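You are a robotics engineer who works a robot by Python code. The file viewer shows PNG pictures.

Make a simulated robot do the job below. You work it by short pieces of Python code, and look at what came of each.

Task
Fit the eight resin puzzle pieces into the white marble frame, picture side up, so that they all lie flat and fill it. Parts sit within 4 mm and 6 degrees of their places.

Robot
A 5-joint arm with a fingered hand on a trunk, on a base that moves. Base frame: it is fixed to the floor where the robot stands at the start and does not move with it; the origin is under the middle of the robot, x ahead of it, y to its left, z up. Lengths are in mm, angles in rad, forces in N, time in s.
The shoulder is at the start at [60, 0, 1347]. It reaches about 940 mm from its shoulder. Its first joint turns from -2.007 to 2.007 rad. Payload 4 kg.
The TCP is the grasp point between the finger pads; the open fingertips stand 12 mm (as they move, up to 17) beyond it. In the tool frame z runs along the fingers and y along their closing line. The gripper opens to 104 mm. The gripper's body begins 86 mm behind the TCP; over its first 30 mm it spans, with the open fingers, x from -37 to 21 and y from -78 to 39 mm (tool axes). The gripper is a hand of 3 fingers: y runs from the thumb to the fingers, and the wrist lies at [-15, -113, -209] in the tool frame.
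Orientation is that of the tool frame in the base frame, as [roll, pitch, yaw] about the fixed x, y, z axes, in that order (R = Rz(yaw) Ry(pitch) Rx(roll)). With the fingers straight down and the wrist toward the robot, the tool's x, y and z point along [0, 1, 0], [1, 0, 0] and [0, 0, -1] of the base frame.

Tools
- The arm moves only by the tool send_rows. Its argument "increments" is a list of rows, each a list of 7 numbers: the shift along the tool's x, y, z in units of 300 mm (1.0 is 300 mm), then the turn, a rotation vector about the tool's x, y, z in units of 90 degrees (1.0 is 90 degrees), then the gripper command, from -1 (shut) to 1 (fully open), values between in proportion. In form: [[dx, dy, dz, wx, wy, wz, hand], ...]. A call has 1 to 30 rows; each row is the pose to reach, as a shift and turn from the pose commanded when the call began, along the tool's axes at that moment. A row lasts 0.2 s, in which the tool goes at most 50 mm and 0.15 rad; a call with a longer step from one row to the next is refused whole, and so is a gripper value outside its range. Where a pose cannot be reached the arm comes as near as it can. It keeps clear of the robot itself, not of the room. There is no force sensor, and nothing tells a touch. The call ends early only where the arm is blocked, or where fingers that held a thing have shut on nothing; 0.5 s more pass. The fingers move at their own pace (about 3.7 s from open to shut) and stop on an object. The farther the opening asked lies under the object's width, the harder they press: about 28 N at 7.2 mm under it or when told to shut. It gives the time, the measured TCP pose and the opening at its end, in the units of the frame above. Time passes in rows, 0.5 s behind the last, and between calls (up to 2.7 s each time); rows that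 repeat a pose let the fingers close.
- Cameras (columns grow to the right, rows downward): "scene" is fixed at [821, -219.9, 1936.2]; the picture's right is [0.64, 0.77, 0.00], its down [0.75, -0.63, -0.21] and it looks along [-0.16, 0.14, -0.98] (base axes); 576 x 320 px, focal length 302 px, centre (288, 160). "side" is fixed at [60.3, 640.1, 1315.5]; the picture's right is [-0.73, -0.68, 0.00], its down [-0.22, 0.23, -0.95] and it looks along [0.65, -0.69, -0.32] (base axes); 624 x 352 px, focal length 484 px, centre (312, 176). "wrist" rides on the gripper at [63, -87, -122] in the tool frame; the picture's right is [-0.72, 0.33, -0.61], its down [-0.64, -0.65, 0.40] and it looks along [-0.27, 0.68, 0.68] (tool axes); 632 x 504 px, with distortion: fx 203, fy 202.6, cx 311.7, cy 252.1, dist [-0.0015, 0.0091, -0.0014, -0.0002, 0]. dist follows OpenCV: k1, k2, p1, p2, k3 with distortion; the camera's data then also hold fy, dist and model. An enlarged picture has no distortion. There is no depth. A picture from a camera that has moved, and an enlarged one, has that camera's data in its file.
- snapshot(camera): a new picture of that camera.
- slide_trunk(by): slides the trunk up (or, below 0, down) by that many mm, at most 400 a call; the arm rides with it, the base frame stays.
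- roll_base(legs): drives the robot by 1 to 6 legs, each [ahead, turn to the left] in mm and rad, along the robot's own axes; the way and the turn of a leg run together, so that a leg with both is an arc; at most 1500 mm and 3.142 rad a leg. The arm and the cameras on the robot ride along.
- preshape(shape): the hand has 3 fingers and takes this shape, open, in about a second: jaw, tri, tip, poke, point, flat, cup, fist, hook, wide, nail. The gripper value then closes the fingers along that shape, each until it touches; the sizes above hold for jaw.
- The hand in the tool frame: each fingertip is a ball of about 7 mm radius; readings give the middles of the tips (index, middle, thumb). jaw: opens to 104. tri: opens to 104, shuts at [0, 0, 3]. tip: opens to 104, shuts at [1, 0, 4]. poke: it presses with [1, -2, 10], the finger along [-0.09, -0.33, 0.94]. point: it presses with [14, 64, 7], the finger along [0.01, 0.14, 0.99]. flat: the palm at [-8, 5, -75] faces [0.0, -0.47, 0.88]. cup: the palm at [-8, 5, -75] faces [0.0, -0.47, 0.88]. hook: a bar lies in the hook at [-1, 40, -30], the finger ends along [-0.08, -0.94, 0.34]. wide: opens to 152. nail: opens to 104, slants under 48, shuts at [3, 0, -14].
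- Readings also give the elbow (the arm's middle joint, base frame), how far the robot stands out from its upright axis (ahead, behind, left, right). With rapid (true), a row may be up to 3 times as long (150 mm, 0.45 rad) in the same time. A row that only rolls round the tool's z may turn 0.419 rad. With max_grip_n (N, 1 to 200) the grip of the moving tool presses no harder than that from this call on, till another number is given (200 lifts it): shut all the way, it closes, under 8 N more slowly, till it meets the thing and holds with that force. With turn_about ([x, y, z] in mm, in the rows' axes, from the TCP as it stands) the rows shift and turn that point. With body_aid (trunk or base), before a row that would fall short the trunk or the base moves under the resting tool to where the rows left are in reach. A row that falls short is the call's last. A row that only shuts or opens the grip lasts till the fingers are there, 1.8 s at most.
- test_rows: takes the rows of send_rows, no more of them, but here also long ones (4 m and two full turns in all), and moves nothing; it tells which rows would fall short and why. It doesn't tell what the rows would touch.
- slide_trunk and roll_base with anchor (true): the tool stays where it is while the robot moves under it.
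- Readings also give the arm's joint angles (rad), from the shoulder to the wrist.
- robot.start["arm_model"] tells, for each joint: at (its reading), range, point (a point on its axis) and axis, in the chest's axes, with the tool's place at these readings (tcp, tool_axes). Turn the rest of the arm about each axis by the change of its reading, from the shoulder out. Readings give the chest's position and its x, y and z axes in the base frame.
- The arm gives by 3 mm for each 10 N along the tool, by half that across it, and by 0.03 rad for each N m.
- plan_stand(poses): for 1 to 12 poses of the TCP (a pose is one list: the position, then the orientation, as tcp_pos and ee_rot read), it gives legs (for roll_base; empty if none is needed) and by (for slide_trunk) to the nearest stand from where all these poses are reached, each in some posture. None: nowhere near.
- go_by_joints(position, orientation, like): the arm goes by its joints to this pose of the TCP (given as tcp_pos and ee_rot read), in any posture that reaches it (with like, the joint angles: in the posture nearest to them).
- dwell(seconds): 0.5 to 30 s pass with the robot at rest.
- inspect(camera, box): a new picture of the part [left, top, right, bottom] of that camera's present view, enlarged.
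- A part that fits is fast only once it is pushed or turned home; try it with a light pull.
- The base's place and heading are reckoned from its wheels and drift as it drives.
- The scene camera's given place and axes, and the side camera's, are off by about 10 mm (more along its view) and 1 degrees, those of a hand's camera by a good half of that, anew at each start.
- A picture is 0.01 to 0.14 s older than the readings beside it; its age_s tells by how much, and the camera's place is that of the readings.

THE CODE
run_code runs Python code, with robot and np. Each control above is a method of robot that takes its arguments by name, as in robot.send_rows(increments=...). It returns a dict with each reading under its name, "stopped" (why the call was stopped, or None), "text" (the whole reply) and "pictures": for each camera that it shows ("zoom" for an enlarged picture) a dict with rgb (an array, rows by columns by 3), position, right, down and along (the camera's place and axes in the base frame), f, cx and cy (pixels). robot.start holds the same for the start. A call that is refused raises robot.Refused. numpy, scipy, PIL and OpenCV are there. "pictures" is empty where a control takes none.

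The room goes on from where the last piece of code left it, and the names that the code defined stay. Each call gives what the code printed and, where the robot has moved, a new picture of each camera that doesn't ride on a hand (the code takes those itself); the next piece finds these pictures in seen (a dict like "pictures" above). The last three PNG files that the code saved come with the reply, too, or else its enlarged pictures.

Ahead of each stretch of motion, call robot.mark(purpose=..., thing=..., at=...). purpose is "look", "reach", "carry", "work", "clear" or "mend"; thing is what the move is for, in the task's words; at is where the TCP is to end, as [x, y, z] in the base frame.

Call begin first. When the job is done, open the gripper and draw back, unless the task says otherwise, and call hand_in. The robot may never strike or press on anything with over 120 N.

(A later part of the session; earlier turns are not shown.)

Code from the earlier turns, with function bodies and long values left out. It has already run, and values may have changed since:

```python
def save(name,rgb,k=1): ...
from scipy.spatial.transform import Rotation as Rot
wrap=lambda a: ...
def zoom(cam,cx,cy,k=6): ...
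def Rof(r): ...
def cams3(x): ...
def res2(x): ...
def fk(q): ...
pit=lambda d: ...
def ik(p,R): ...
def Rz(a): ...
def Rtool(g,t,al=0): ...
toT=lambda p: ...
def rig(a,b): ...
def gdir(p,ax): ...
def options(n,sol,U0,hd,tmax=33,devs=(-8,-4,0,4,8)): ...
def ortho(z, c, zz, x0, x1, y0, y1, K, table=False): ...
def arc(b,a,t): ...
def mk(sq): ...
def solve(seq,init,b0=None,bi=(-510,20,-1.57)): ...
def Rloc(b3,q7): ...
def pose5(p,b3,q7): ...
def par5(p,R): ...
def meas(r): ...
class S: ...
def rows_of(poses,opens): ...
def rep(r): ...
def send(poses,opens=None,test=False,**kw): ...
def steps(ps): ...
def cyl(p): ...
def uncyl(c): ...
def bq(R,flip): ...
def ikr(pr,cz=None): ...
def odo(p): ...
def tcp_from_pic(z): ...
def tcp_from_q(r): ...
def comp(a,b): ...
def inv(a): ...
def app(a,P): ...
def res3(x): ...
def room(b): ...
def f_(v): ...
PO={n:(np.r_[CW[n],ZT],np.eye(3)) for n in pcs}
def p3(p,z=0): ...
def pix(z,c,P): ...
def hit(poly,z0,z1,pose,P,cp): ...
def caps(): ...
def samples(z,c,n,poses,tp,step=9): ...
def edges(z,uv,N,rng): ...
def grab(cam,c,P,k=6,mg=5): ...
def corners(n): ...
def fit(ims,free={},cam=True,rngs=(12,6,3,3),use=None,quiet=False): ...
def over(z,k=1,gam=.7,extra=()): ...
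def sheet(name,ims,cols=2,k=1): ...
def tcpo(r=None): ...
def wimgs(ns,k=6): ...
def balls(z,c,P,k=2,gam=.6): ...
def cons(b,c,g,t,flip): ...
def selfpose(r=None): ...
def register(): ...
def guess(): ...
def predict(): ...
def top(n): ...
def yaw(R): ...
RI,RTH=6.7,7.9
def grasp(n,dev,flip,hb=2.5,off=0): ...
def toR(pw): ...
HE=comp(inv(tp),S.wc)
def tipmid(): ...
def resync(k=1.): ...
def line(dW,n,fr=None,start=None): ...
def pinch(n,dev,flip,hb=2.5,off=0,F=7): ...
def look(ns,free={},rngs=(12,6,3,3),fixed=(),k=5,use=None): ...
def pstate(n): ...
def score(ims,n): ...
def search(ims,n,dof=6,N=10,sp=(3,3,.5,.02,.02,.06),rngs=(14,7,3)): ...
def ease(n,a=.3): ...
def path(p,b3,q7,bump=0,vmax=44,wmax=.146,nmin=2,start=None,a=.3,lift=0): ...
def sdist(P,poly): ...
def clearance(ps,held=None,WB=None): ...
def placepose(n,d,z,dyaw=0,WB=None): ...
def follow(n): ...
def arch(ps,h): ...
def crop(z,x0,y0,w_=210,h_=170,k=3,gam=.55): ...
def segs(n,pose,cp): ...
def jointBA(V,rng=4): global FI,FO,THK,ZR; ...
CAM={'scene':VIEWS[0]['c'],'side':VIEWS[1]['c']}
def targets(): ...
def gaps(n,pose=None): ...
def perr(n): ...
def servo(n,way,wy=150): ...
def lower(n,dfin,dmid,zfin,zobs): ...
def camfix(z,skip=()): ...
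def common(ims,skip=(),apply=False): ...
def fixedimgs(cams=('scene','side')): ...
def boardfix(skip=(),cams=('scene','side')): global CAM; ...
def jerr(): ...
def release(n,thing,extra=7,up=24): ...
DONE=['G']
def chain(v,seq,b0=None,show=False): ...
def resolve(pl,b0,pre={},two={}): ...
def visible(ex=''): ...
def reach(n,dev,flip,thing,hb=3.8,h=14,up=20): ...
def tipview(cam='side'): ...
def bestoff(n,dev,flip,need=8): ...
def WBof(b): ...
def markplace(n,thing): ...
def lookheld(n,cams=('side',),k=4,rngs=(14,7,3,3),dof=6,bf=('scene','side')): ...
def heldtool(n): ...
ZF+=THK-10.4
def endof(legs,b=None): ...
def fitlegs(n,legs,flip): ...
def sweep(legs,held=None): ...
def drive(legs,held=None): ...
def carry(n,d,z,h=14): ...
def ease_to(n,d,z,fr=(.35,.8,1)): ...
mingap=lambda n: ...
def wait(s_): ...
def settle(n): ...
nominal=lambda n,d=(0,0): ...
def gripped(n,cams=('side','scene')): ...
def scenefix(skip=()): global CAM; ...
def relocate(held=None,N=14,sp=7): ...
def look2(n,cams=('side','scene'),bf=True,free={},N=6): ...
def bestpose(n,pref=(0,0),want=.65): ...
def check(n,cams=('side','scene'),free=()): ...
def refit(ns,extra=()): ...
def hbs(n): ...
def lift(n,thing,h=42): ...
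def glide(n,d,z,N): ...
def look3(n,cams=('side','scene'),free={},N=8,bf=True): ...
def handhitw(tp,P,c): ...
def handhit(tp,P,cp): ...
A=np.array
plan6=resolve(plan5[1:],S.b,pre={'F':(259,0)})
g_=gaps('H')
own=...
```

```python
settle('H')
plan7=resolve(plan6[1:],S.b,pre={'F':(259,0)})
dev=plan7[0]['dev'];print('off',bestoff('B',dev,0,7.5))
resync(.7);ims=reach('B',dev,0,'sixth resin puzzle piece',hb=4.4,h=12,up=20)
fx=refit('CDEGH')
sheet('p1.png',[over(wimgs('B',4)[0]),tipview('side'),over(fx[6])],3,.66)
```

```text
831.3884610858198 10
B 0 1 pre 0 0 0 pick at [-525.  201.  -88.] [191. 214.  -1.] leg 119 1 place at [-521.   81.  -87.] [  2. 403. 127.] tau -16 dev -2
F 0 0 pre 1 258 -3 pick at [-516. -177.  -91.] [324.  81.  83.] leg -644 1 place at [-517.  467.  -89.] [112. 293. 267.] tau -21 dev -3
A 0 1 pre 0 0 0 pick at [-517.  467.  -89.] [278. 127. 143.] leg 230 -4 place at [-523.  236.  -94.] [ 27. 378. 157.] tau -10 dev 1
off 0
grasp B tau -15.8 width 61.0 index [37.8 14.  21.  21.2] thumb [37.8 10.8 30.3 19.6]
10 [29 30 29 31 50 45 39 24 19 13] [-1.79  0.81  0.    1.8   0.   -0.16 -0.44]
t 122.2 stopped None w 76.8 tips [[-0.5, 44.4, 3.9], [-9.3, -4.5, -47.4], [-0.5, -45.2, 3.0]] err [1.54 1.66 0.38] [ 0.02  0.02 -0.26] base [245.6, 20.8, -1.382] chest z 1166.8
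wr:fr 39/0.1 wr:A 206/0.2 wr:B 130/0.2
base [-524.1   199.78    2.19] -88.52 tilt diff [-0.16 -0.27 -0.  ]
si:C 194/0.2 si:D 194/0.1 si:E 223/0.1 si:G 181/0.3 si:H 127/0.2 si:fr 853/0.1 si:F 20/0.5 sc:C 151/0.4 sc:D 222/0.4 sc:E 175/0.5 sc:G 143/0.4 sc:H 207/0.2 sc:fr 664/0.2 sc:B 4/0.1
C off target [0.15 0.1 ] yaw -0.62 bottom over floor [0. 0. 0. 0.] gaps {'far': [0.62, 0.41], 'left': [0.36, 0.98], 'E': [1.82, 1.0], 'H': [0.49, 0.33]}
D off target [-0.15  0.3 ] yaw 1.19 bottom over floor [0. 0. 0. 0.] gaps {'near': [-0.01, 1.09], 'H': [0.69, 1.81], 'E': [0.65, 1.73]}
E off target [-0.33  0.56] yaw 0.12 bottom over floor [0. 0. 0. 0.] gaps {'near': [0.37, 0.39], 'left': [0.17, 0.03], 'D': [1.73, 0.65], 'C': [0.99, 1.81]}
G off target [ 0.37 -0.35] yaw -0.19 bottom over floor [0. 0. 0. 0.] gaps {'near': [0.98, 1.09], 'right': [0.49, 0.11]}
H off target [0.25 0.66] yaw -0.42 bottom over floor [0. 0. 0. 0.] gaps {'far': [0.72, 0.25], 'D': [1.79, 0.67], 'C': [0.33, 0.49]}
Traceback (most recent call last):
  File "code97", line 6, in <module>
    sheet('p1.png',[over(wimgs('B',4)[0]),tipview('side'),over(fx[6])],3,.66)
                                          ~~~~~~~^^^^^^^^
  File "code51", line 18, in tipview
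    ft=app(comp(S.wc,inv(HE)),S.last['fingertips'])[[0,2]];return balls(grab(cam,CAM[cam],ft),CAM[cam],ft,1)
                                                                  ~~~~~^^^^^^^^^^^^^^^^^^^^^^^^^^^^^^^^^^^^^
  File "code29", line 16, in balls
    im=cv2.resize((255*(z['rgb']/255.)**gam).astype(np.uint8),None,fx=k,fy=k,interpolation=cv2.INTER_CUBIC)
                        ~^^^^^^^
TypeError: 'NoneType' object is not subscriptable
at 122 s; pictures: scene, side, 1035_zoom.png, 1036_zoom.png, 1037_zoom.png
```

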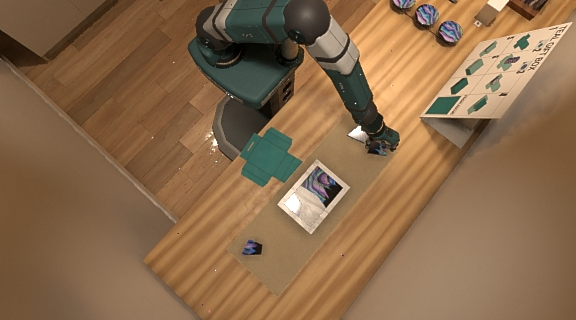

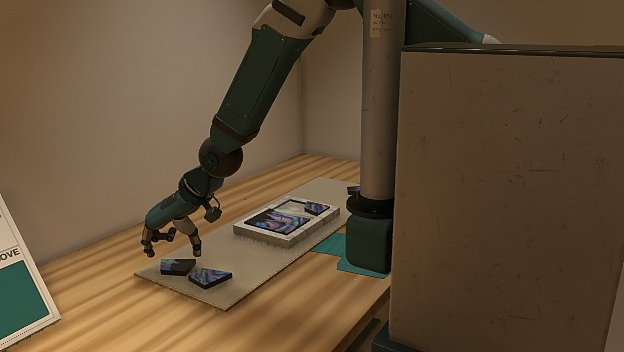

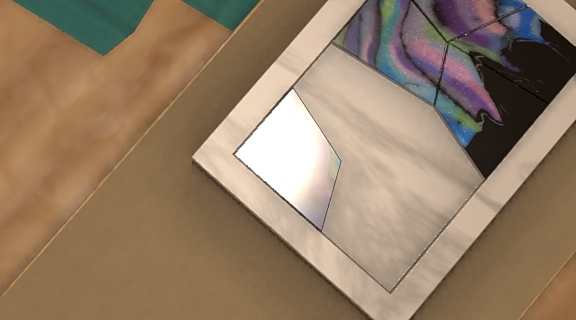

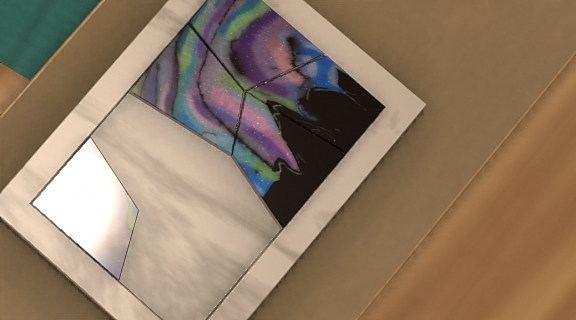

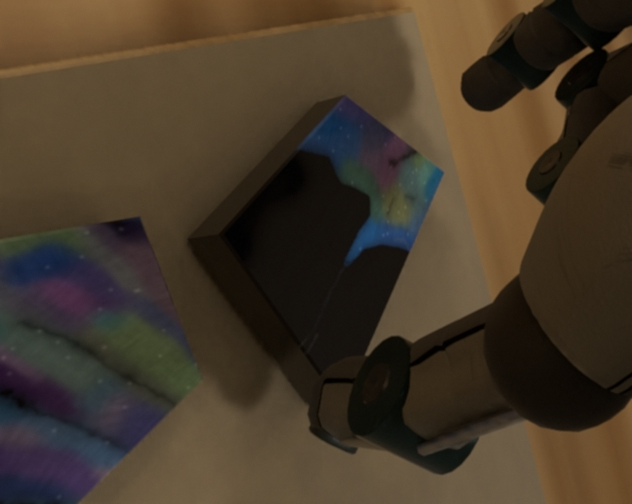

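```python
gp,wd,g,t=grasp('B',dev,0,4.4);mid=app(gp,[.5,-.9,3.]);dd=np.array([np.cos(g),np.sin(g)])
def pdist(q,P):
    return min(np.linalg.norm(q-(a+np.clip((q-a)@(b-a)/((b-a)@(b-a)),0,1)*(b-a))) for a,b in zip(P,np.roll(P,1,0)))
for op in(75,69,61):print(op,pdist(mid[:2]-dd*(op+14.6)/2,top('A')[:,:2])-RTH)
save('p1.png',np.zeros((8,8,3)))
```

```text
grasp B tau -15.7 width 61.0 index [37.8 14.  21.  21.2] thumb [37.8 10.8 30.3 19.6]
75 7.285892058830555
69 8.18376452970046
61 10.103398749848536
at 122 s; pictures: p1.png
```

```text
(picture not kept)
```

```python
pinch('B',dev,0,4.6);own=gripped('B')
if hbs('B').max()<5.3 and abs(S.last['gripper_width']-S.wd+5)<3:
    lift('B','sixth resin puzzle piece');ims,own=look3('B',N=5)
sheet('p1.png',[over(z) for z in own],3,.66)
```

```text
grasp B tau -15.7 width 61.0 index [37.8 14.  21.  21.2] thumb [37.8 10.8 30.3 19.6]
move [ -3.67   2.31 -20.22] rot [0.17 0.22 0.22]
t 125.0 stopped None w 56.1 tips [[0.9, 36.6, 4.3], [-8.9, -4.2, -53.6], [0.5, -34.4, 3.4]] err [ 1.75 -0.33  0.7 ] [-0.04  0.33 -0.3 ] base [245.6, 20.8, -1.382] chest z 1166.8
board shift mm, turn mrad [ 0.04 -0.04  0.54  1.92 -0.48 -0.45] 0.13
board since start [0.27 0.01 0.55] [ 1.82 -0.41 -8.54]
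scores [0.67 0.67 0.54 0.44 0.38 0.3 ]
wr:B 106/0.2 si:B 52/0.4 sc:B 27/0.4
B [ 66.1  289.32 860.16] rot [0. 0. 0.] yaw -0.48 tip bottoms over piece bottom [3.23 2.96] gap [np.float64(-2.89), np.float64(-0.74)]
wr:fr 27/0.1 wr:A 240/0.3 wr:B 114/0.1 si:A 87/0.1 si:B 51/0.1 sc:A 28/0.4 sc:B 27/0.2 sc:fr 4/0.1
base [-524.86  200.02   -0.14] -88.56 tilt diff [-0.3   0.03 -0.  ]
B [ 65.88 289.46 860.41] rot [-0.16 -0.25 -0.  ] yaw -0.4 tip bottoms over piece bottom [2.77 2.81] gap [np.float64(-2.85), np.float64(-0.85)]
t 126.3 stopped None w 56.1 tips [[0.9, 36.6, 4.3], [-10.1, -2.9, -57.6], [0.5, -34.4, 3.4]] err [1.11 0.61 0.4 ] [-0.04  0.33 -0.31] base [245.6, 20.8, -1.382] chest z 1166.8
board shift mm, turn mrad [-0.    0.02 -0.53 -1.59 -0.23  0.02] 0.11
board since start [0.27 0.03 0.02] [ 0.23 -0.63 -8.52]
scores [0.92 0.9  0.82 0.76]
si:B 61/0.1 sc:B 26/0.4
fixed only: B off target [ 35.32 355.57] yaw -157.53 bottom over floor [25.02 24.88 24.77 24.9 ] gaps {'far': [30.34, 11.29], 'right': [409.92, 390.16], 'G': [249.54, 233.26]}
scores [0.77 0.77 0.77 0.77 0.77]
wr:B 115/0.2 si:B 122/0.6 sc:B 54/1.0
base [-524.61  199.1     0.5 ] -88.46 tilt diff [-0.29 -0.13  0.  ]
B [ 66.63 289.4  900.77] rot [-0.1 -0.3 -0. ] yaw -0.8 tip bottoms over piece bottom [3.75 3.68] gap [np.float64(-2.96), np.float64(-0.53)]
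slip in hand [-0.21  0.27  1.03] [0.2  0.04 0.37]
B off target [ 36.2  355.24] yaw -157.45 bottom over floor [24.85 24.64 24.42 24.61] gaps {'far': [29.45, 10.34], 'right': [409.6, 389.78], 'G': [250.25, 233.91]}
at 126 s; pictures: scene, side, p1.png
```

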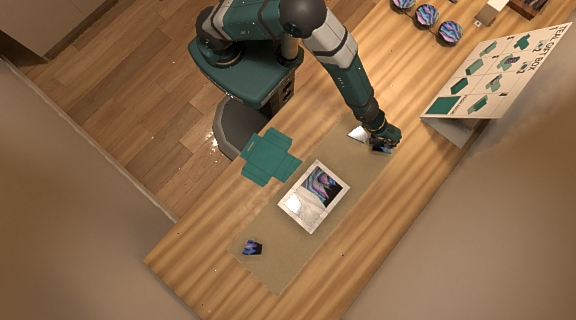

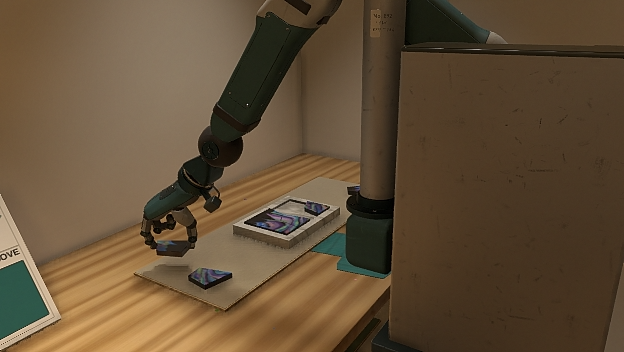

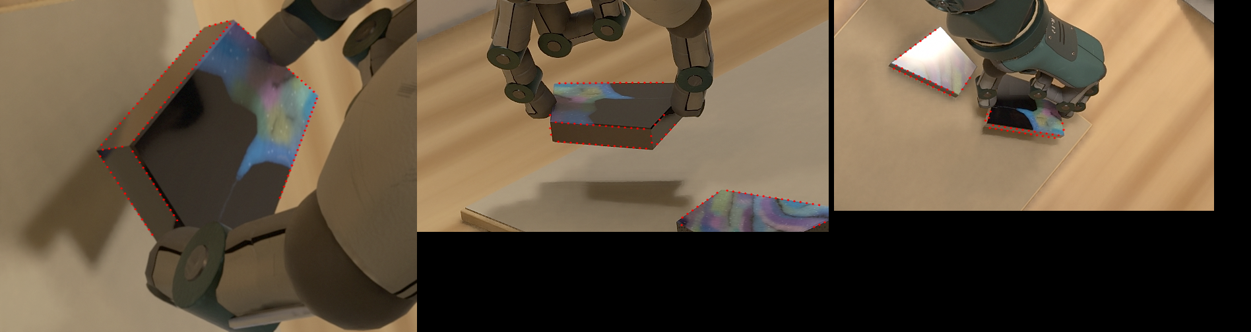

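```python
legs=fitlegs('B',[[119,np.radians(4)]],1)
drive(legs,'B');relocate('B',N=8)
ims,own=look3('B',N=5)
p,b3,q7=placepose('B',A([0.,2.]),ZF+17)
ps=arch(path(p,b3,q7,a=.2),34);cl=clearance(ps,'B');print(len(ps),cl,app(S.WB,ps[14][0]))
tx=robot.test_rows(increments=rows_of(ps,[0]*len(ps)))['text'];print(tx)
sheet('p1.png',[over(z) for z in own],3,.4)
```

```text
legs [[130.80077385985305, 0.06981317007977318]] end [-516.54   68.57  -84.47] q [-1.33  1.3   0.    0.74  0.    1.79  2.71]
room 4.0 hand clear 41 tcp [[61.0, 271.0], [61.0, 236.0], [62.0, 200.0], [62.0, 200.0]]
t 127.8 stopped None w 56.1 tips [[0.9, 36.6, 4.3], [-10.1, -2.9, -57.6], [0.5, -34.4, 3.4]] err [ 0.19  3.85 -0.8 ] [-0.09  0.3  -0.61] base [271.5, -109.1, -1.315] chest z 1167.5
odometry vs plan [-3.46 -1.85 -0.16]
relocate [0.75 0.74 0.74 0.74 0.74 0.74 0.74 0.74] [2.99 0.57 0.59]
base [-516.62   65.57    0.5 ] -84.46 tilt diff [ 0.  0. -0.]
board shift mm, turn mrad [ 0.02 -0.01 -0.03  0.12 -0.06  0.05] 0.1
board since start [ 0.29  0.03 -0.01] [ 0.35 -0.69 -8.46]
scores [0.9  0.9  0.88 0.77]
si:B 60/0.2 sc:B 29/0.2
fixed only: B off target [ 35.8  263.26] yaw -153.63 bottom over floor [25.5  25.36 25.26 25.4 ] gaps {'far': [30.53, 8.38], 'right': [318.32, 295.38], 'G': [212.72, 193.82]}
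scores [0.82 0.82 0.82 0.82 0.82]
wr:B 111/0.2 si:B 118/0.3 sc:B 58/0.8
base [-516.67   66.42    0.12] -84.53 tilt diff [-0.2  -0.11  0.  ]
B [ 66.73 197.04 901.33] rot [-0.05 -0.21  0.  ] yaw 3.03 tip bottoms over piece bottom [3.55 3.38] gap [np.float64(-2.78), np.float64(-0.77)]
slip in hand [ 0.09 -0.2  -0.28] [ 0.1  -0.01  0.07]
B off target [ 36.3  262.88] yaw -153.62 bottom over floor [25.34 25.19 25.05 25.17] gaps {'far': [30.03, 7.88], 'right': [317.95, 295.0], 'G': [213.02, 194.12]}
place: tilt, yaw left over [-0.25  0.03  0.01] q [-1.34  1.28  0.    0.76  0.    1.8   2.71]
35 [44 46 48 49 50 50 49 49 48 36 37 25 24 24 19 19 19 20 20 20 21 21 21 26 27 26 25 24 23 21 16 14 12 10  7] [ 64.83  84.55 935.04]
Traceback (most recent call last):
  File "code100", line 6, in <module>
    tx=robot.test_rows(increments=rows_of(ps,[0]*len(ps)))['text'];print(tx)
       ~~~~~~~~~~~~~~~^^^^^^^^^^^^^^^^^^^^^^^^^^^^^^^^^^^^
Refused: the rows must be a list of 1 to 30 entries
at 128 s; pictures: scene, side, 1085_zoom.png, 1086_zoom.png, 1087_zoom.png
```

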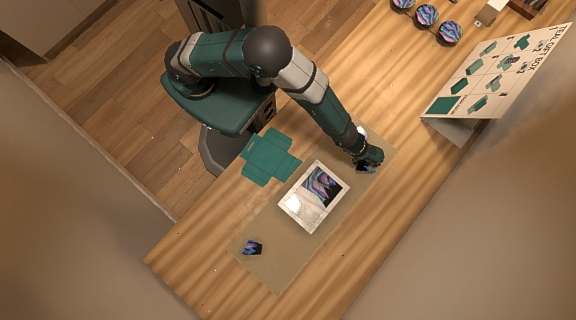

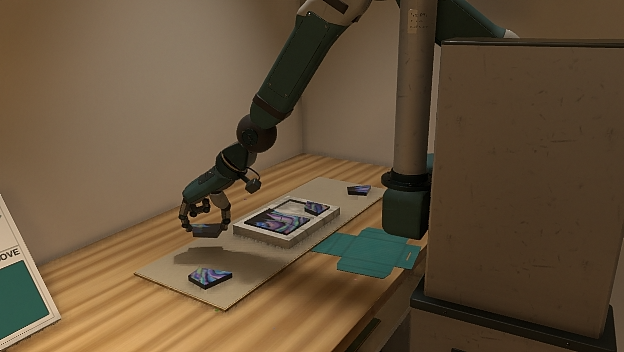

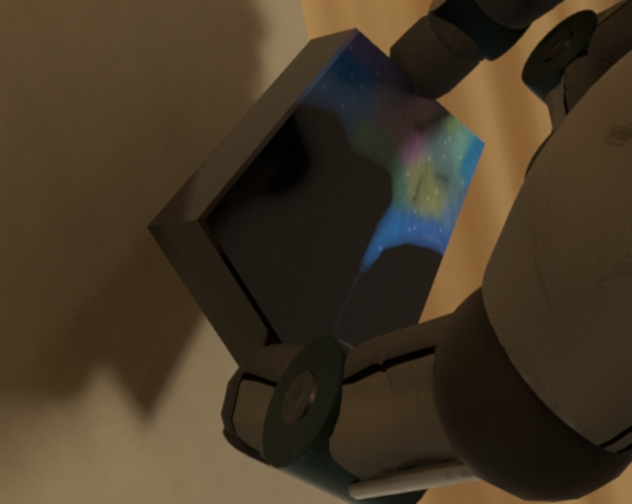

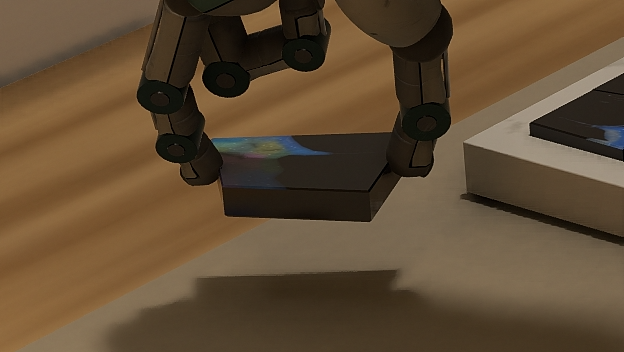

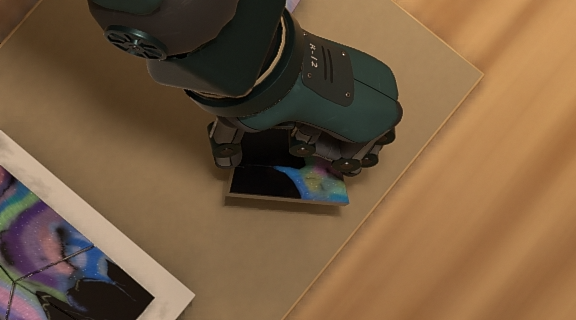

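```python
def flippath(p,b3,q7,a=.11,n=30):
    A_=np.r_[cyl(S.cmd[0]),par5(*S.cmd)[:2]];B=np.r_[cyl(np.array(p,float)),b3,q7];at=lambda f:pose5(uncyl((A_+(B-A_)*f)[:3]),*(A_+(B-A_)*f)[3:])
    fs=np.linspace(0,1,101);q=[at(f) for f in fs];s_=np.r_[0,np.cumsum([Rot.from_matrix(x[1].T@y[1]).magnitude() for x,y in zip(q,q[1:])])]
    a=min(.25,1-s_[-1]/.146/n);print('ease',a);assert a>.04
    return [at(f) for f in np.interp(ease(n,a),s_/s_[-1],fs)]
p,b3,q7=placepose('B',A([-3.,2.5]),ZF+17)
ps=arch(flippath(p,b3,q7),38);cl=clearance(ps,'B');print(cl,steps(ps))
tx=robot.test_rows(increments=rows_of(ps,[0]*len(ps)))['text'];assert 'every row' in tx,tx
send(ps);jerr();relocate('B',N=6,sp=3)
ims,own=look3('B',N=6,free={'G':3});perr('G')
sheet('p1.png',[over(z) for z in own],3,.66)
```

```text
place: tilt, yaw left over [-0.26  0.03  0.01] q [-1.34  1.27  0.    0.79  0.    1.78  2.71]
ease 0.12341584271150219
[44 47 48 49 49 49 49 49 40 28 28 28 23 23 23 23 23 24 24 23 28 28 26 24 23 21 16 13 10  7] (np.float64(10.969475464571648), 0.14599757762836973)
Traceback (most recent call last):
  File "code101", line 8, in <module>
    tx=robot.test_rows(increments=rows_of(ps,[0]*len(ps)))['text'];assert 'every row' in tx,tx
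                                                                          ^^^^^^^^^^^^^^^^^
AssertionError: would fall short: row 25, 26, 27, 28, 29, 30 (row 25: the arm can't take that pose from this posture; short by 12.0 mm and 6.109 rad; another posture of the arm reaches the last pose; with body_aid the robot looks for a place from which the rows are in reach)
fingertips at the last pose, as now bent (base frame): [[800.0, -162.0, 892.0], [839.0, -156.0, 954.0], [866.0, -138.0, 893.0]]
at 128 s; pictures: scene, side
```

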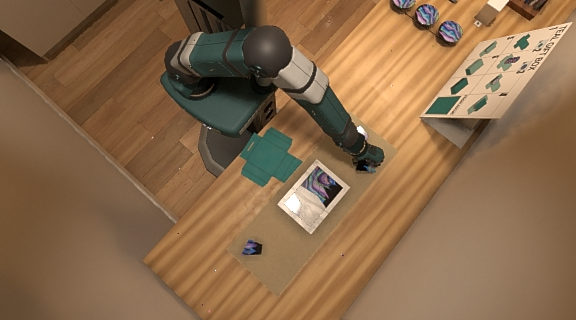

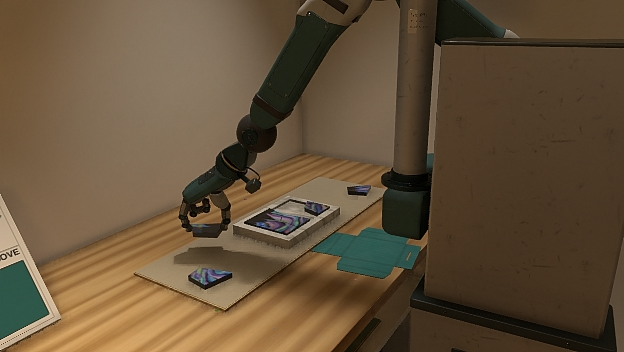

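```python
def rows_of(poses,opens):
    p,R=S.cmd;out=[];pv=np.zeros(3)
    for (a,B),o in zip(poses,opens):
        v=Rot.from_matrix(R.T@B).as_rotvec();n_=np.linalg.norm(v)
        if n_>1:v=min([v,v*(1-2*np.pi/n_)],key=lambda x:np.linalg.norm(x-pv))
        pv=v;out.append([*map(float,R.T@(a-p)/300),*map(float,v/(np.pi/2)),float(np.clip(o/52-1,-1,1))])
    return out
tx=robot.test_rows(increments=rows_of(ps,[0]*len(ps)))['text'];assert 'every row' in tx,tx
send(ps);jerr();relocate('B',N=6,sp=3)
ims,own=look3('B',N=6,free={'G':3});perr('G')
sheet('p1.png',[over(z) for z in own],3,.66)
```

```text
t 134.2 stopped None w 55.8 tips [[0.9, 36.6, 4.3], [-10.1, -2.9, -57.6], [0.5, -34.4, 3.4]] err [-0.51  0.44 -0.49] [-0.25 -0.22 -0.28] base [271.5, -109.0, -1.315] chest z 1168.2
joint err [-0.6  4.1 -5.3  5.3  4.1]
relocate [0.72 0.72 0.72 0.72 0.72 0.72] [1.47 1.82 0.49]
base [-515.52   66.9     0.12] -84.39 tilt diff [0. 0. 0.]
board shift mm, turn mrad [-0.01 -0.02  0.01 -0.16 -0.2  -0.24] 0.08
board since start [0.28 0.01 0.  ] [ 0.19 -0.89 -8.7 ]
scores [0.71 0.7  0.7  0.52]
si:B 51/0.1 sc:B 1/0.0
fixed only: B off target [-1.71  4.43] yaw 0.33 bottom over floor [16.65 17.2  17.98 17.62] gaps {'far': [2.09, 2.33], 'right': [4.85, 5.28], 'G': [0.82, 1.25]}
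scores [0.78 0.78 0.78 0.78 0.78 0.78]
wr:B 108/0.2 si:B 102/0.1 sc:B 2/0.4
base [-515.71   68.75   -0.3 ] -84.57 tilt diff [ 0.14 -0.63 -0.  ]
B [ 28.41 -61.09 893.68] rot [-0.36 -0.82 -0.  ] yaw 156.81 tip bottoms over piece bottom [3.24 2.51] gap [np.float64(-2.38), np.float64(-1.19)]
slip in hand [-0.11 -0.45 -0.56] [ 0.35  0.21 -0.42]
B off target [-2.02  4.75] yaw 0.16 bottom over floor [16.88 17.37 18.11 17.79] gaps {'far': [2.49, 2.57], 'right': [5.25, 5.52], 'G': [1.0, 1.1]}
G off target [ 0.21 -0.48] yaw 0.1 bottom over floor [0. 0. 0. 0.] gaps {'near': [0.68, 1.04], 'right': [0.23, 0.18]}
at 134 s; pictures: scene, side, p1.png
```

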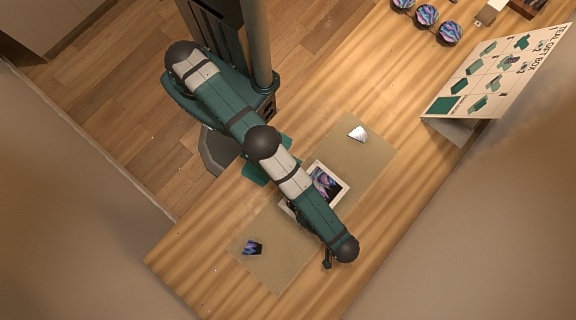

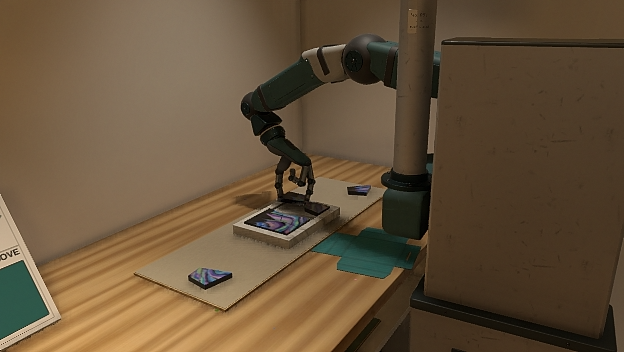

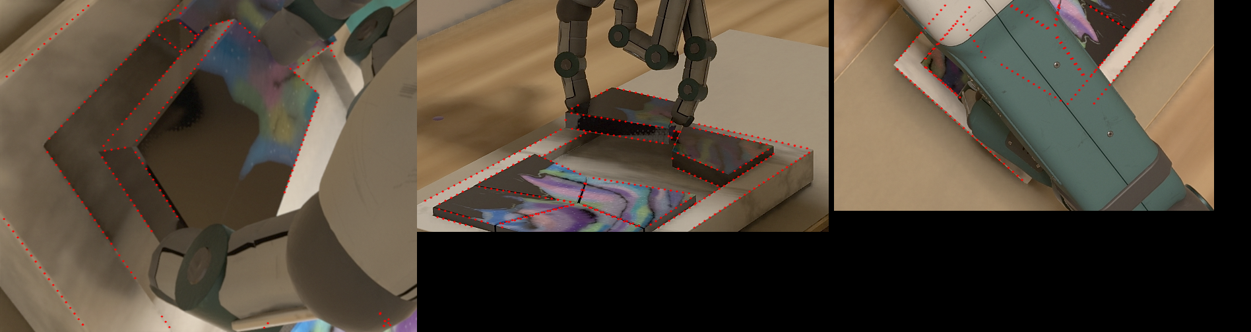

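```python
S.dyaw=0
ease_to('B',(-.2,.9),ZF+11.3,(.2,.55,.85,1))
ims,own=look3('B',N=5,cams=('side',))
if mingap('B')>.3:
    release('B','sixth resin puzzle piece');ims,own=check('B',cams=('side',),free='G')
sheet('p1.png',[over(z) for z in own],3,.66)
```

```text
left over [-0.04  0.01  0.  ]
t 135.3 stopped None w 55.8 tips [[0.9, 36.6, 4.3], [-10.1, -2.9, -57.6], [0.5, -34.4, 3.4]] err [ 0.4   0.86 -0.9 ] [ 0.22 -0.19 -0.22] base [271.5, -109.0, -1.315] chest z 1168.2
joint err [  1.5  -8.6  15.1 -12.4  -0.3]
board shift mm, turn mrad [ 0.    0.01 -0.    0.05 -0.04  0.04] 0.08
board since start [0.29 0.02 0.  ] [ 0.23 -0.93 -8.66]
scores [0.85 0.82 0.81 0.81]
si:B 51/0.2
fixed only: B off target [-14.75  19.52] yaw 0.69 bottom over floor [20.03 19.78 20.23 20.75] gaps {'far': [15.04, 15.6], 'right': [19.99, 20.74], 'G': [-4.63, -4.14]}
scores [0.66 0.52 0.49 0.45 0.45]
wr:B 95/0.4 si:B 90/0.5
base [-529.41   86.12    8.36] -84.16 tilt diff [-0.6   0.45 -0.  ]
B [ 17.45 -44.85 896.96] rot [-0.05 -0.56  0.  ] yaw 156.76 tip bottoms over piece bottom [3.56 1.39] gap [np.float64(-2.62), np.float64(-1.01)]
slip in hand [ 0.03  0.27 -0.42] [ 1.22 -0.42  0.07]
B off target [-12.98  20.98] yaw 0.1 bottom over floor [20.42 20.63 21.13 21.08] gaps {'far': [13.5, 13.55], 'right': [21.57, 21.79], 'G': [-2.14, -2.08]}
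at 135 s; pictures: scene, side, p1.png
```

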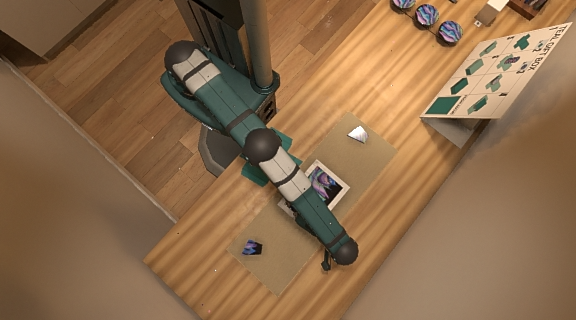

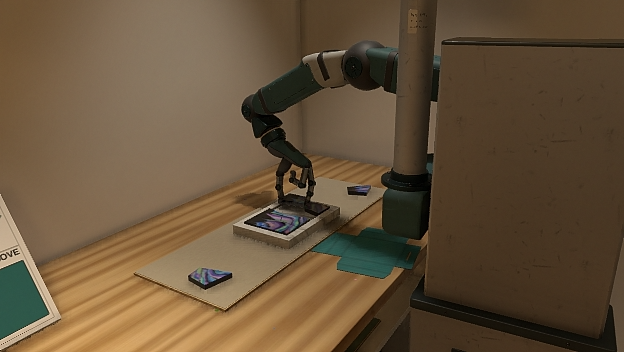

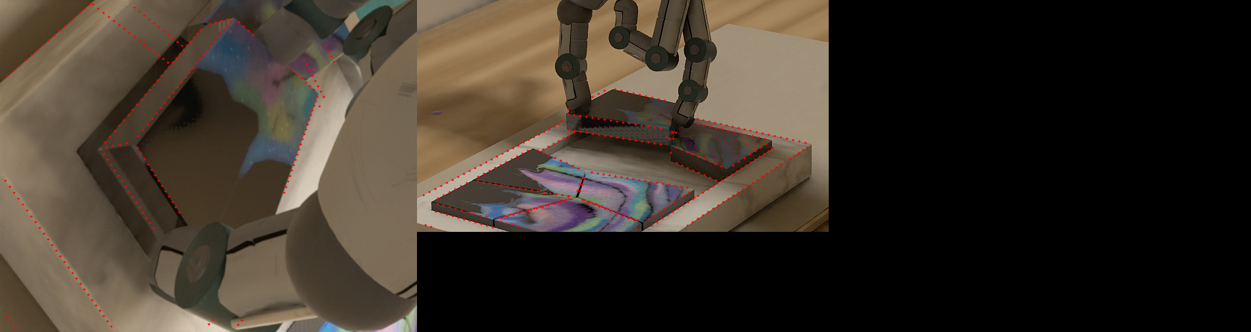

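```python
def look4(n,cams=('side',),free={},N=8,bf=True):
    follow(n);h0=S.held
    if bf:boardfix(n+''.join(DONE))
    ims=wimgs(visible(n),4);wz=wimgs([n],6)
    fit(ims+wz,rngs=(14,8,4,3),use=[m for m in PO if m!=n]);PO[n]=comp(comp(S.wc,inv(HE)),S.held);print('rigid: ',end='');perr(n)
    fx=[grab(c,CAM[c],corners(n)) for c in cams]
    search(wz+fx+fx,n,6,N=N,sp=(.4,.4,.4,.012,.012,.012),rngs=(7,4,3))
    if free:fit(ims+wz+fx+fx,free,rngs=(3,2),quiet=True)
    register();pstate(n)
    print('slip in hand',S.held[0]-h0[0],np.degrees(Rot.from_matrix(S.held[1]@h0[1].T).as_rotvec()));perr(n);return ims,wz+fx
S.WB=(A([-515.71,68.75,-.3]),Rz(np.radians(-84.57)))
ims,own=look4('B',free={'G':3},N=12)
sheet('p1.png',[over(z) for z in own],2,1)
```

```text
board shift mm, turn mrad [ 0.    0.   -0.    0.01 -0.01  0.01] 0.08
board since start [ 0.29  0.02 -0.  ] [ 0.24 -0.94 -8.65]
wr:G 84/0.2 wr:fr 1065/0.2 wr:C 313/0.4 wr:D 7/0.7 wr:E 220/0.6 wr:H 386/1.1 wr:A 256/0.4 wr:F 110/0.3
rigid: B off target [-0.71  0.28] yaw -0.26 bottom over floor [10.67 10.65 11.97 12.59] gaps {'far': [1.23, 0.97], 'right': [1.14, 1.03], 'G': [0.73, 0.52]}
scores [0.83 0.83 0.71 0.7  0.7  0.7  0.7  0.7  0.7  0.7  0.7  0.59]
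wr:B 118/0.2 si:B 100/0.2
base [-516.37   68.77   -0.94] -84.51 tilt diff [ 0.16 -0.45 -0.  ]
B [ 30.   -65.41 887.31] rot [ 0.09 -0.36  0.  ] yaw 156.84 tip bottoms over piece bottom [3.15 2.48] gap [np.float64(-2.37), np.float64(-1.23)]
slip in hand [ 0.01 -0.3   0.35] [-1.28  0.39 -0.1 ]
B off target [-0.44  0.42] yaw 0.19 bottom over floor [10.94 10.99 11.31 11.4 ] gaps {'far': [0.97, 1.08], 'right': [0.99, 1.29], 'G': [0.5, 0.69]}
at 135 s; pictures: p1.png
```

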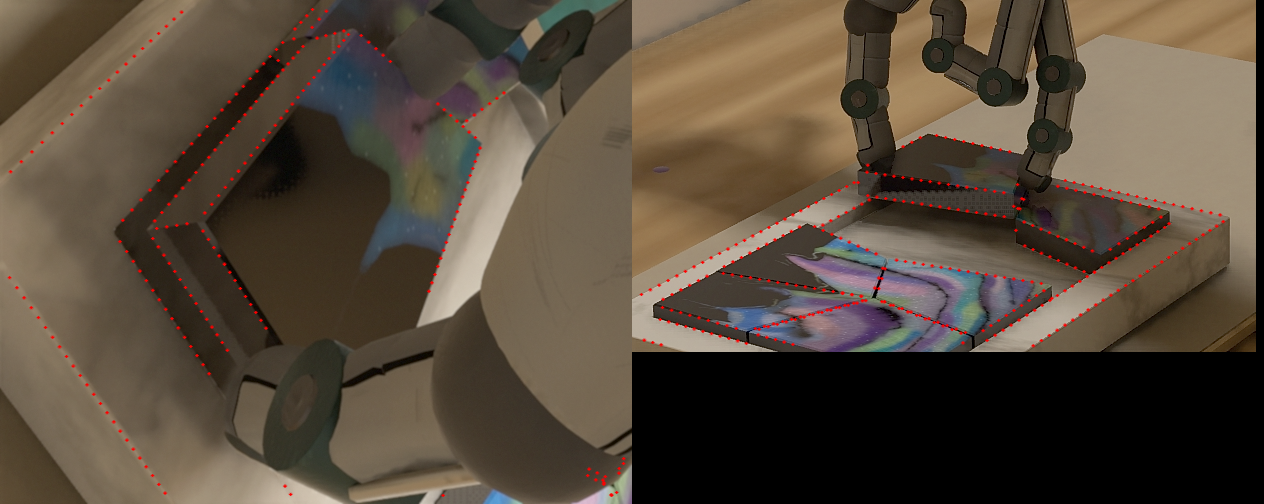

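```python
def check(n,cams=('side','scene'),free=(),bf=True):
    predict()
    if bf:boardfix(n+''.join(DONE))
    ims=wimgs(visible(n),4);wz=wimgs([n],6);fit(ims+wz,rngs=(14,7,3),quiet=True,use=[m for m in PO if m!=n])
    fx=[grab(c,CAM[c],corners(n)) for c in cams];search(wz+fx+fx,n,6,N=8,sp=(.7,.7,.7,.03,.03,.015),rngs=(10,5,3))
    fit(ims+wz+fx+fx,{n:6,**{m:3 for m in free}},rngs=(3,2));register();perr(n)
    for m in free:perr(m)
    return ims,wz+fx
release('B','sixth resin puzzle piece');ims,own=check('B',cams=('side',),free='G')
sheet('p1.png',[over(z) for z in own],2,.8)
```

```text
t 137.4 stopped None w 69.2 tips [[0.2, 40.8, 3.8], [-9.6, -4.4, -48.3], [-0.4, -41.9, 2.9]] err [ 0.48  1.57 -1.4 ] [ 0.33 -0.19 -0.2 ] base [271.5, -109.0, -1.315] chest z 1168.2
board shift mm, turn mrad [ 0.01  0.   -0.02  0.07  0.14  0.05] 0.08
board since start [ 0.3   0.02 -0.02] [ 0.31 -0.81 -8.61]
scores [0.76 0.75 0.75 0.72 0.72 0.72 0.65 0.45]
wr:B 76/0.1 si:B 108/0.2
wr:B 275/0.2 wr:G 173/0.2 wr:fr 1050/0.1 wr:C 313/0.3 wr:D 1/0.1 wr:E 172/0.7 wr:H 316/0.7 wr:A 242/0.3 wr:F 102/0.3 si:B 108/0.2 si:C 88/0.2 si:D 80/0.2 si:E 90/0.1 si:G 86/0.3 si:H 48/0.2 si:fr 316/0.1
base [-516.62   68.67   -1.42] -84.56 tilt diff [ 0.19 -0.56  0.  ]
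B off target [-0.44  1.48] yaw 0.22 bottom over floor [-0.09 -0.05 -0.02 -0.06] gaps {'far': [1.02, 1.16], 'right': [2.01, 2.34], 'G': [0.82, 0.97]}
G off target [ 0.37 -0.55] yaw 0.08 bottom over floor [0. 0. 0. 0.] gaps {'near': [0.84, 1.19], 'right': [0.16, 0.09]}
at 137 s; pictures: scene, side, p1.png
```

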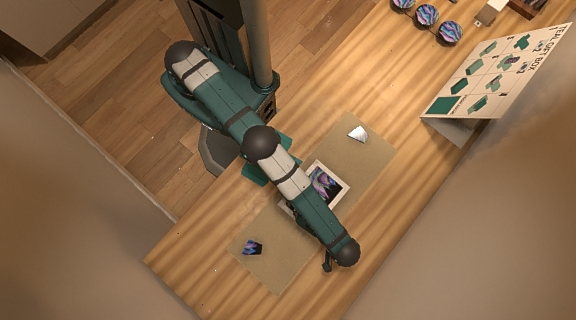

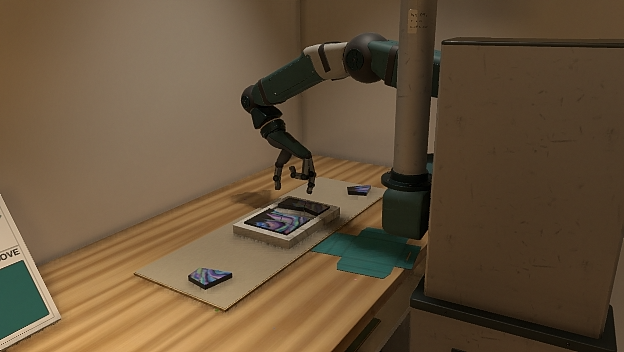

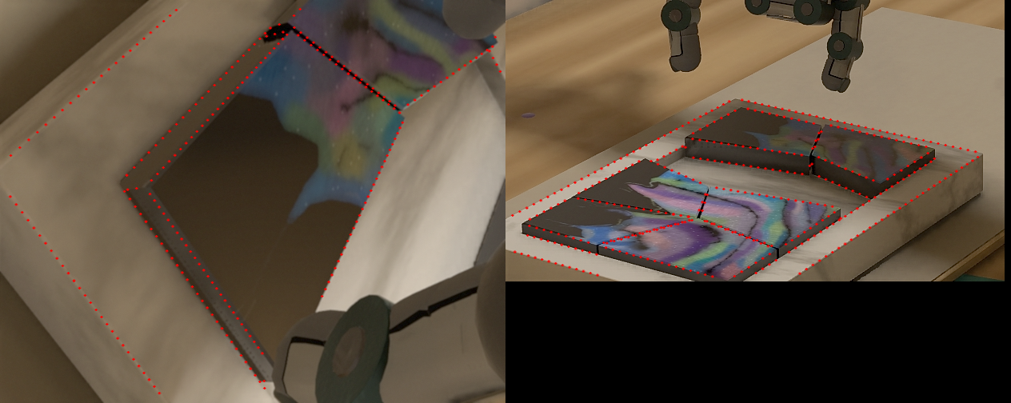

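```python
settle('B')
plan8=resolve(plan7[1:],S.b,pre={'F':(245,-.08)})
dev=plan8[0]['dev'];legs=[[float(a) for a in plan8[0]['pre']]];bn=endof(legs)
b_,WB_=S.b,S.WB;S.b,S.WB=bn,WBof(bn)
off=bestoff('F',dev,0,7.5);gp,wd,g,t=grasp('F',dev,0,4.2,off);p,b3,q7,e=toR(gp);S.b,S.WB=b_,WB_
print('off',off)
ps=arch(flippath(p+[0,0,48],b3,q7),26);cl=clearance(ps);print(cl);assert cl.min()>12
tx=robot.test_rows(increments=rows_of(ps,[wd+14]*len(ps)))['text'];assert 'every row' in tx,tx
robot.mark(purpose='reach',thing='seventh resin puzzle piece',at=[float(a) for a in app(inv(S.WO),gp[0])])
send(ps,[wd+14]*len(ps))
drive(legs);relocate(N=10)
ims=look(visible(),rngs=(8,4,3),k=4);boardfix(''.join(DONE));fx=refit('BDGH')
sheet('p1.png',[over(wimgs('F',4)[0]),over(fx[0]),over(fx[4])],3,.66)
```

```text
754.657564088658 15
F 0 0 pre 1 259 -9 pick at [-514. -190.  -94.] [322.  83.  56.] leg -674 19 place at [-581.  477.  -74.] [ 65. 340. 338.] tau -20 dev -3
A 0 1 pre 0 0 0 pick at [-581.  477.  -74.] [229. 176. 222.] leg 247 -7 place at [-530.  235.  -82.] [ 31. 374. 217.] tau -10 dev 1
grasp F tau -19.5 width 58.9 index [39.9 12.3  8.1 24.3] thumb [33.6  6.9 25.7 34.8]
off 1
ease 0.1377836270940469
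[30 31 32 31 30 29 28 28 27 27 27 27 32 33 34 35 36 32 33 34 35 35 36 36 35 34 33 31 28 26]
t 143.7 stopped None w 72.5 tips [[-0.8, 43.3, 4.7], [-9.6, -4.4, -48.3], [-0.3, -43.6, 3.1]] err [-1.3   3.59 -1.87] [-0.11  0.14 -0.3 ] base [271.5, -109.0, -1.315] chest z 1168.2
room -4.0 hand clear 25 tcp [[-31.0, -0.0], [-31.0, -136.0], [-39.0, -272.0], [-39.0, -272.0]]
t 145.8 stopped None w 72.5 tips [[-0.8, 43.3, 4.7], [-9.6, -4.4, -48.3], [-0.3, -43.6, 3.1]] err [-2.06 -0.36 -1.87] [-0.16  0.24 -0.36] base [316.1, -359.9, -1.486] chest z 1165.6
odometry vs plan [ 1.17  4.31 -0.1 ]
relocate [0.72 0.72 0.72 0.72 0.72 0.72 0.72 0.72 0.72 0.5 ] [-3.13  1.66  0.18]
base [-515.99 -184.9    -1.42] -94.31 tilt diff [ 0. -0.  0.]
wr:B 423/0.3 wr:D 17/1.6 wr:G 664/0.5 wr:H 242/0.8 wr:fr 992/0.4 wr:F 94/0.2
base [-517.51 -186.58    1.24] -94.26 tilt diff [-0.24 -0.01  0.  ]
board shift mm, turn mrad [-0.04  0.02  0.05 -0.13  0.22  0.01] 0.11
board since start [0.26 0.04 0.03] [ 0.18 -0.59 -8.59]
si:B 216/0.2 si:C 150/0.3 si:D 159/0.2 si:E 176/0.1 si:G 157/0.3 si:H 100/0.2 si:fr 624/0.1 si:F 42/0.3 sc:B 152/0.4 sc:C 99/0.4 sc:D 147/0.6 sc:G 136/0.5 sc:H 171/0.2 sc:fr 542/0.2 sc:E 93/0.5
B off target [-0.4   1.84] yaw 0.03 bottom over floor [0. 0. 0. 0.] gaps {'far': [1.06, 1.04], 'right': [2.45, 2.61], 'G': [1.03, 1.61]}
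D off target [-0.12  0.2 ] yaw 1.07 bottom over floor [0. 0. 0. 0.] gaps {'near': [0.08, 1.06], 'H': [0.79, 1.76], 'E': [0.78, 1.75]}
G off target [ 0.24 -0.39] yaw -0.68 bottom over floor [0. 0. 0. 0.] gaps {'near': [1.12, 0.78], 'right': [0.69, -0.27], 'B': [1.64, 1.07]}
H off target [0.25 0.67] yaw -0.32 bottom over floor [0. 0. 0. 0.] gaps {'far': [0.66, 0.29], 'D': [1.75, 0.78], 'C': [0.26, 0.54]}
at 146 s; pictures: scene, side, p1.png
```

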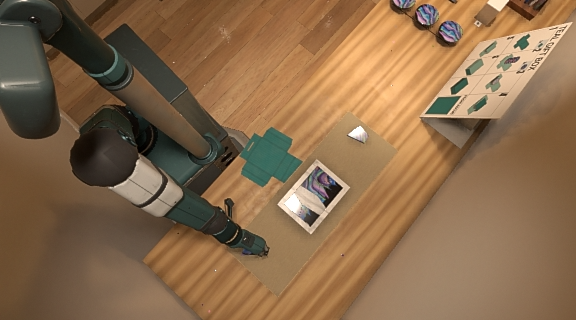

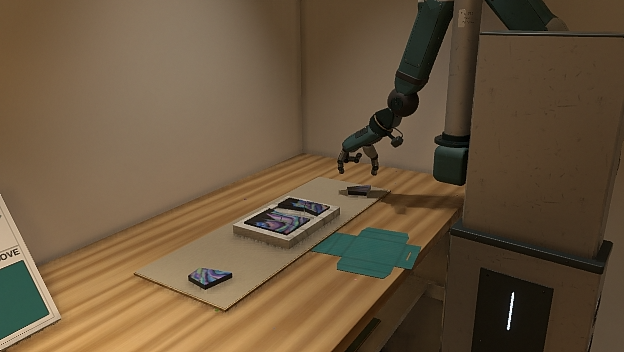

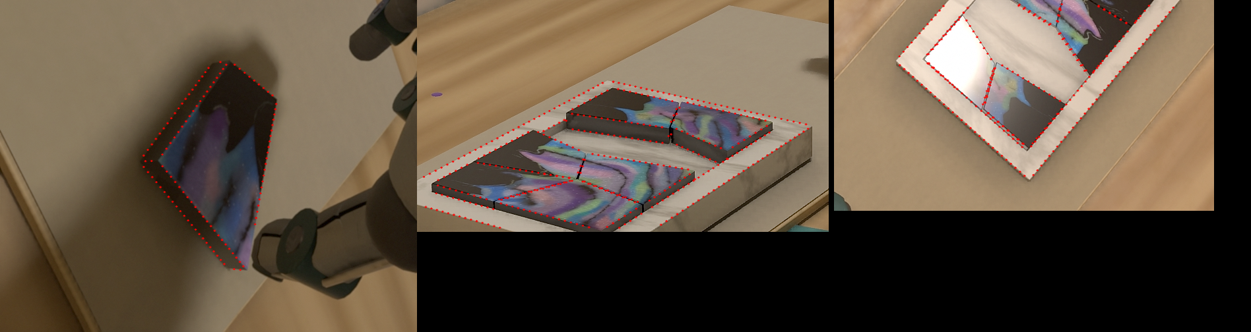

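```python
resync(.6)
gp,wd,g,t=grasp('F',dev,0,4.3,off);p,b3,q7,e=toR(gp)
send(path(p+[0,0,18],b3,q7,nmin=4));predict();ims=look(visible(),rngs=(14,7,3,3),k=4)
pinch('F',dev,0,4.3,off);own=gripped('F')
if hbs('F').max()<5.3 and abs(S.last['gripper_width']-S.wd+5)<3:
    lift('F','seventh resin puzzle piece',46);ims,own=look4('F',('side','scene'),N=6)
sheet('p1.png',[over(z) for z in own],3,.66)
```

```text
grasp F tau -19.9 width 58.9 index [39.9 12.3  8.1 24.3] thumb [33.6  6.9 25.7 34.8]
t 147.2 stopped None w 72.5 tips [[-0.8, 43.3, 4.7], [-9.6, -4.4, -48.3], [-0.3, -43.6, 3.1]] err [-1.74 -0.89  0.3 ] [-0.02  0.1  -0.22] base [316.1, -359.7, -1.486] chest z 1165.9
wr:B 366/0.5 wr:G 433/0.6 wr:H 42/1.0 wr:fr 780/0.4 wr:F 86/0.2
base [-516.39 -186.62    1.64] -94.28 tilt diff [-0.26 -0.03 -0.  ]
grasp F tau -19.9 width 58.9 index [39.9 12.3  8.1 24.3] thumb [33.6  6.9 25.7 34.8]
move [ -1.76   2.16 -15.88] rot [ 0.1  -0.01  0.33]
t 149.7 stopped None w 52.8 tips [[-0.8, 34.0, 4.2], [-9.2, -4.1, -51.9], [-0.3, -33.3, 2.5]] err [-2.75 -0.42 -0.12] [ 0.05  0.33 -0.41] base [316.1, -359.8, -1.486] chest z 1165.9
board shift mm, turn mrad [ 0.01 -0.05  0.51  2.69 -2.48 -0.53] 0.15
board since start [ 0.27 -0.    0.54] [ 2.86 -3.08 -9.12]
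scores [0.76 0.76 0.76 0.76 0.76 0.34]
wr:F 92/0.1 si:F 40/0.3 sc:F 13/0.3
F [ -40.91 -274.41  860.16] rot [0. 0. 0.] yaw -0.33 tip bottoms over piece bottom [5.85 6.31] gap [np.float64(-3.73), np.float64(-2.17)]
wr:B 359/0.5 wr:G 400/0.6 wr:H 19/0.4 wr:fr 735/0.4 wr:F 92/0.1 si:D 1/0.0 si:F 40/0.3 si:G 35/0.3 si:fr 46/0.1 sc:F 13/0.3 sc:fr 2/0.3
base [-516.8  -186.66    1.44] -94.3 tilt diff [-0.4   0.21 -0.  ]
F [ -40.81 -274.51  860.11] rot [-0.03 -0.    0.  ] yaw -0.37 tip bottoms over piece bottom [5.96 6.42] gap [np.float64(-3.78), np.float64(-2.08)]
at 150 s; pictures: scene, side, p1.png
```

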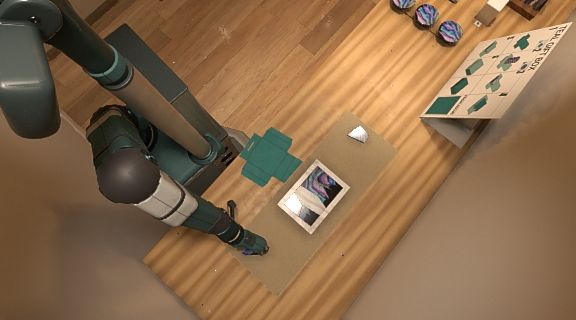

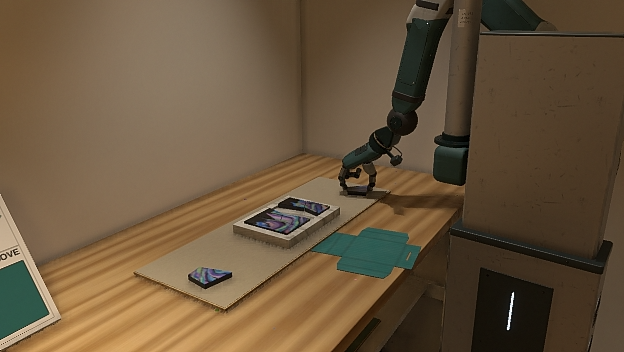

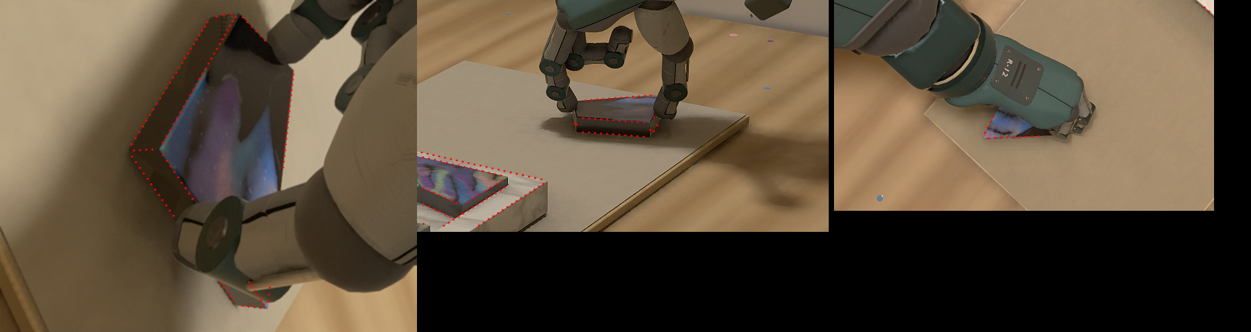

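```python
robot.mark(purpose='mend',thing='seventh resin puzzle piece',at=odo(S.cmd[0]-[0,0,2]))
ps=line([0,0,-2.2],0,[.6,1])
send([S.cmd]+ps+[ps[-1]],[S.wd+5]*3+[0.],max_grip_n=7)
own=gripped('F')
if hbs('F').max()<5.3 and abs(S.last['gripper_width']-S.wd+5)<3:
    lift('F','seventh resin puzzle piece',48);ims,own=look4('F',('side','scene'),N=6)
sheet('p1.png',[over(z) for z in own],3,.66)
```

```text
t 152.1 stopped None w 54.5 tips [[-0.8, 34.0, 4.2], [-9.2, -4.1, -51.9], [-0.2, -34.7, 3.4]] err [-1.28 -0.85 -0.22] [ 0.05  0.33 -0.42] base [316.1, -359.8, -1.486] chest z 1165.9
board shift mm, turn mrad [ 0.02 -0.    0.01 -0.45  1.   -0.09] 0.15
board since start [ 0.29 -0.01  0.55] [ 2.42 -2.08 -9.22]
scores [0.74 0.74 0.74 0.74 0.74 0.74]
wr:F 88/0.1 si:F 40/0.4 sc:F 13/0.2
F [ -41.6  -274.78  860.11] rot [-0.03 -0.   -0.  ] yaw -0.45 tip bottoms over piece bottom [3.61 3.11] gap [np.float64(-2.93), np.float64(-1.63)]
wr:B 361/0.5 wr:G 385/0.5 wr:H 20/0.4 wr:fr 727/0.4 wr:F 89/0.2 si:D 1/0.1 si:F 40/0.3 si:G 35/0.3 si:fr 46/0.1 sc:F 13/0.2 sc:fr 2/0.3
base [-517.21 -186.84    1.12] -94.29 tilt diff [-0.36  0.2   0.  ]
F [ -41.55 -274.82  860.12] rot [-0.03  0.01  0.  ] yaw -0.47 tip bottoms over piece bottom [3.66 3.14] gap [np.float64(-2.95), np.float64(-1.6)]
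t 153.5 stopped None w 53.5 tips [[-0.6, 34.5, 4.2], [-9.2, -3.7, -57.7], [-0.2, -34.7, 3.4]] err [-2.36 -1.76 -2.22] [ 0.05  0.34 -0.42] base [316.1, -359.8, -1.486] chest z 1165.9
board shift mm, turn mrad [ 0.    0.03 -0.52 -2.48  2.06  0.01] 0.12
board since start [0.3  0.02 0.03] [-0.06 -0.   -9.21]
wr:B 346/0.6 wr:G 550/0.8 wr:H 223/0.8 wr:fr 845/0.3
rigid: F off target [ -68.48 -251.25] yaw 33.59 bottom over floor [29.93 29.74 30.14 30.19] gaps {'far': [65.94, 83.92], 'B': [-256.07, -217.24], 'H': [250.96, 279.18]}
scores [0.76 0.76 0.76 0.76 0.76 0.76]
wr:F 108/0.3 si:F 78/0.7 sc:F 28/0.2
base [-516.75 -186.5     0.81] -94.29 tilt diff [-0.09 -0.14 -0.  ]
F [ -41.41 -274.06  906.78] rot [ 0.26 -0.32 -0.  ] yaw -1.03 tip bottoms over piece bottom [2.87 2.54] gap [np.float64(-2.18), np.float64(-1.8)]
slip in hand [-0.24 -0.18 -0.61] [ 0.12 -0.02  0.61]
F off target [ -68.64 -251.33] yaw 32.98 bottom over floor [30.55 30.36 30.86 30.89] gaps {'far': [66.03, 83.72], 'B': [-255.88, -217.68], 'H': [251.18, 278.94]}
at 154 s; pictures: scene, side, p1.png
```

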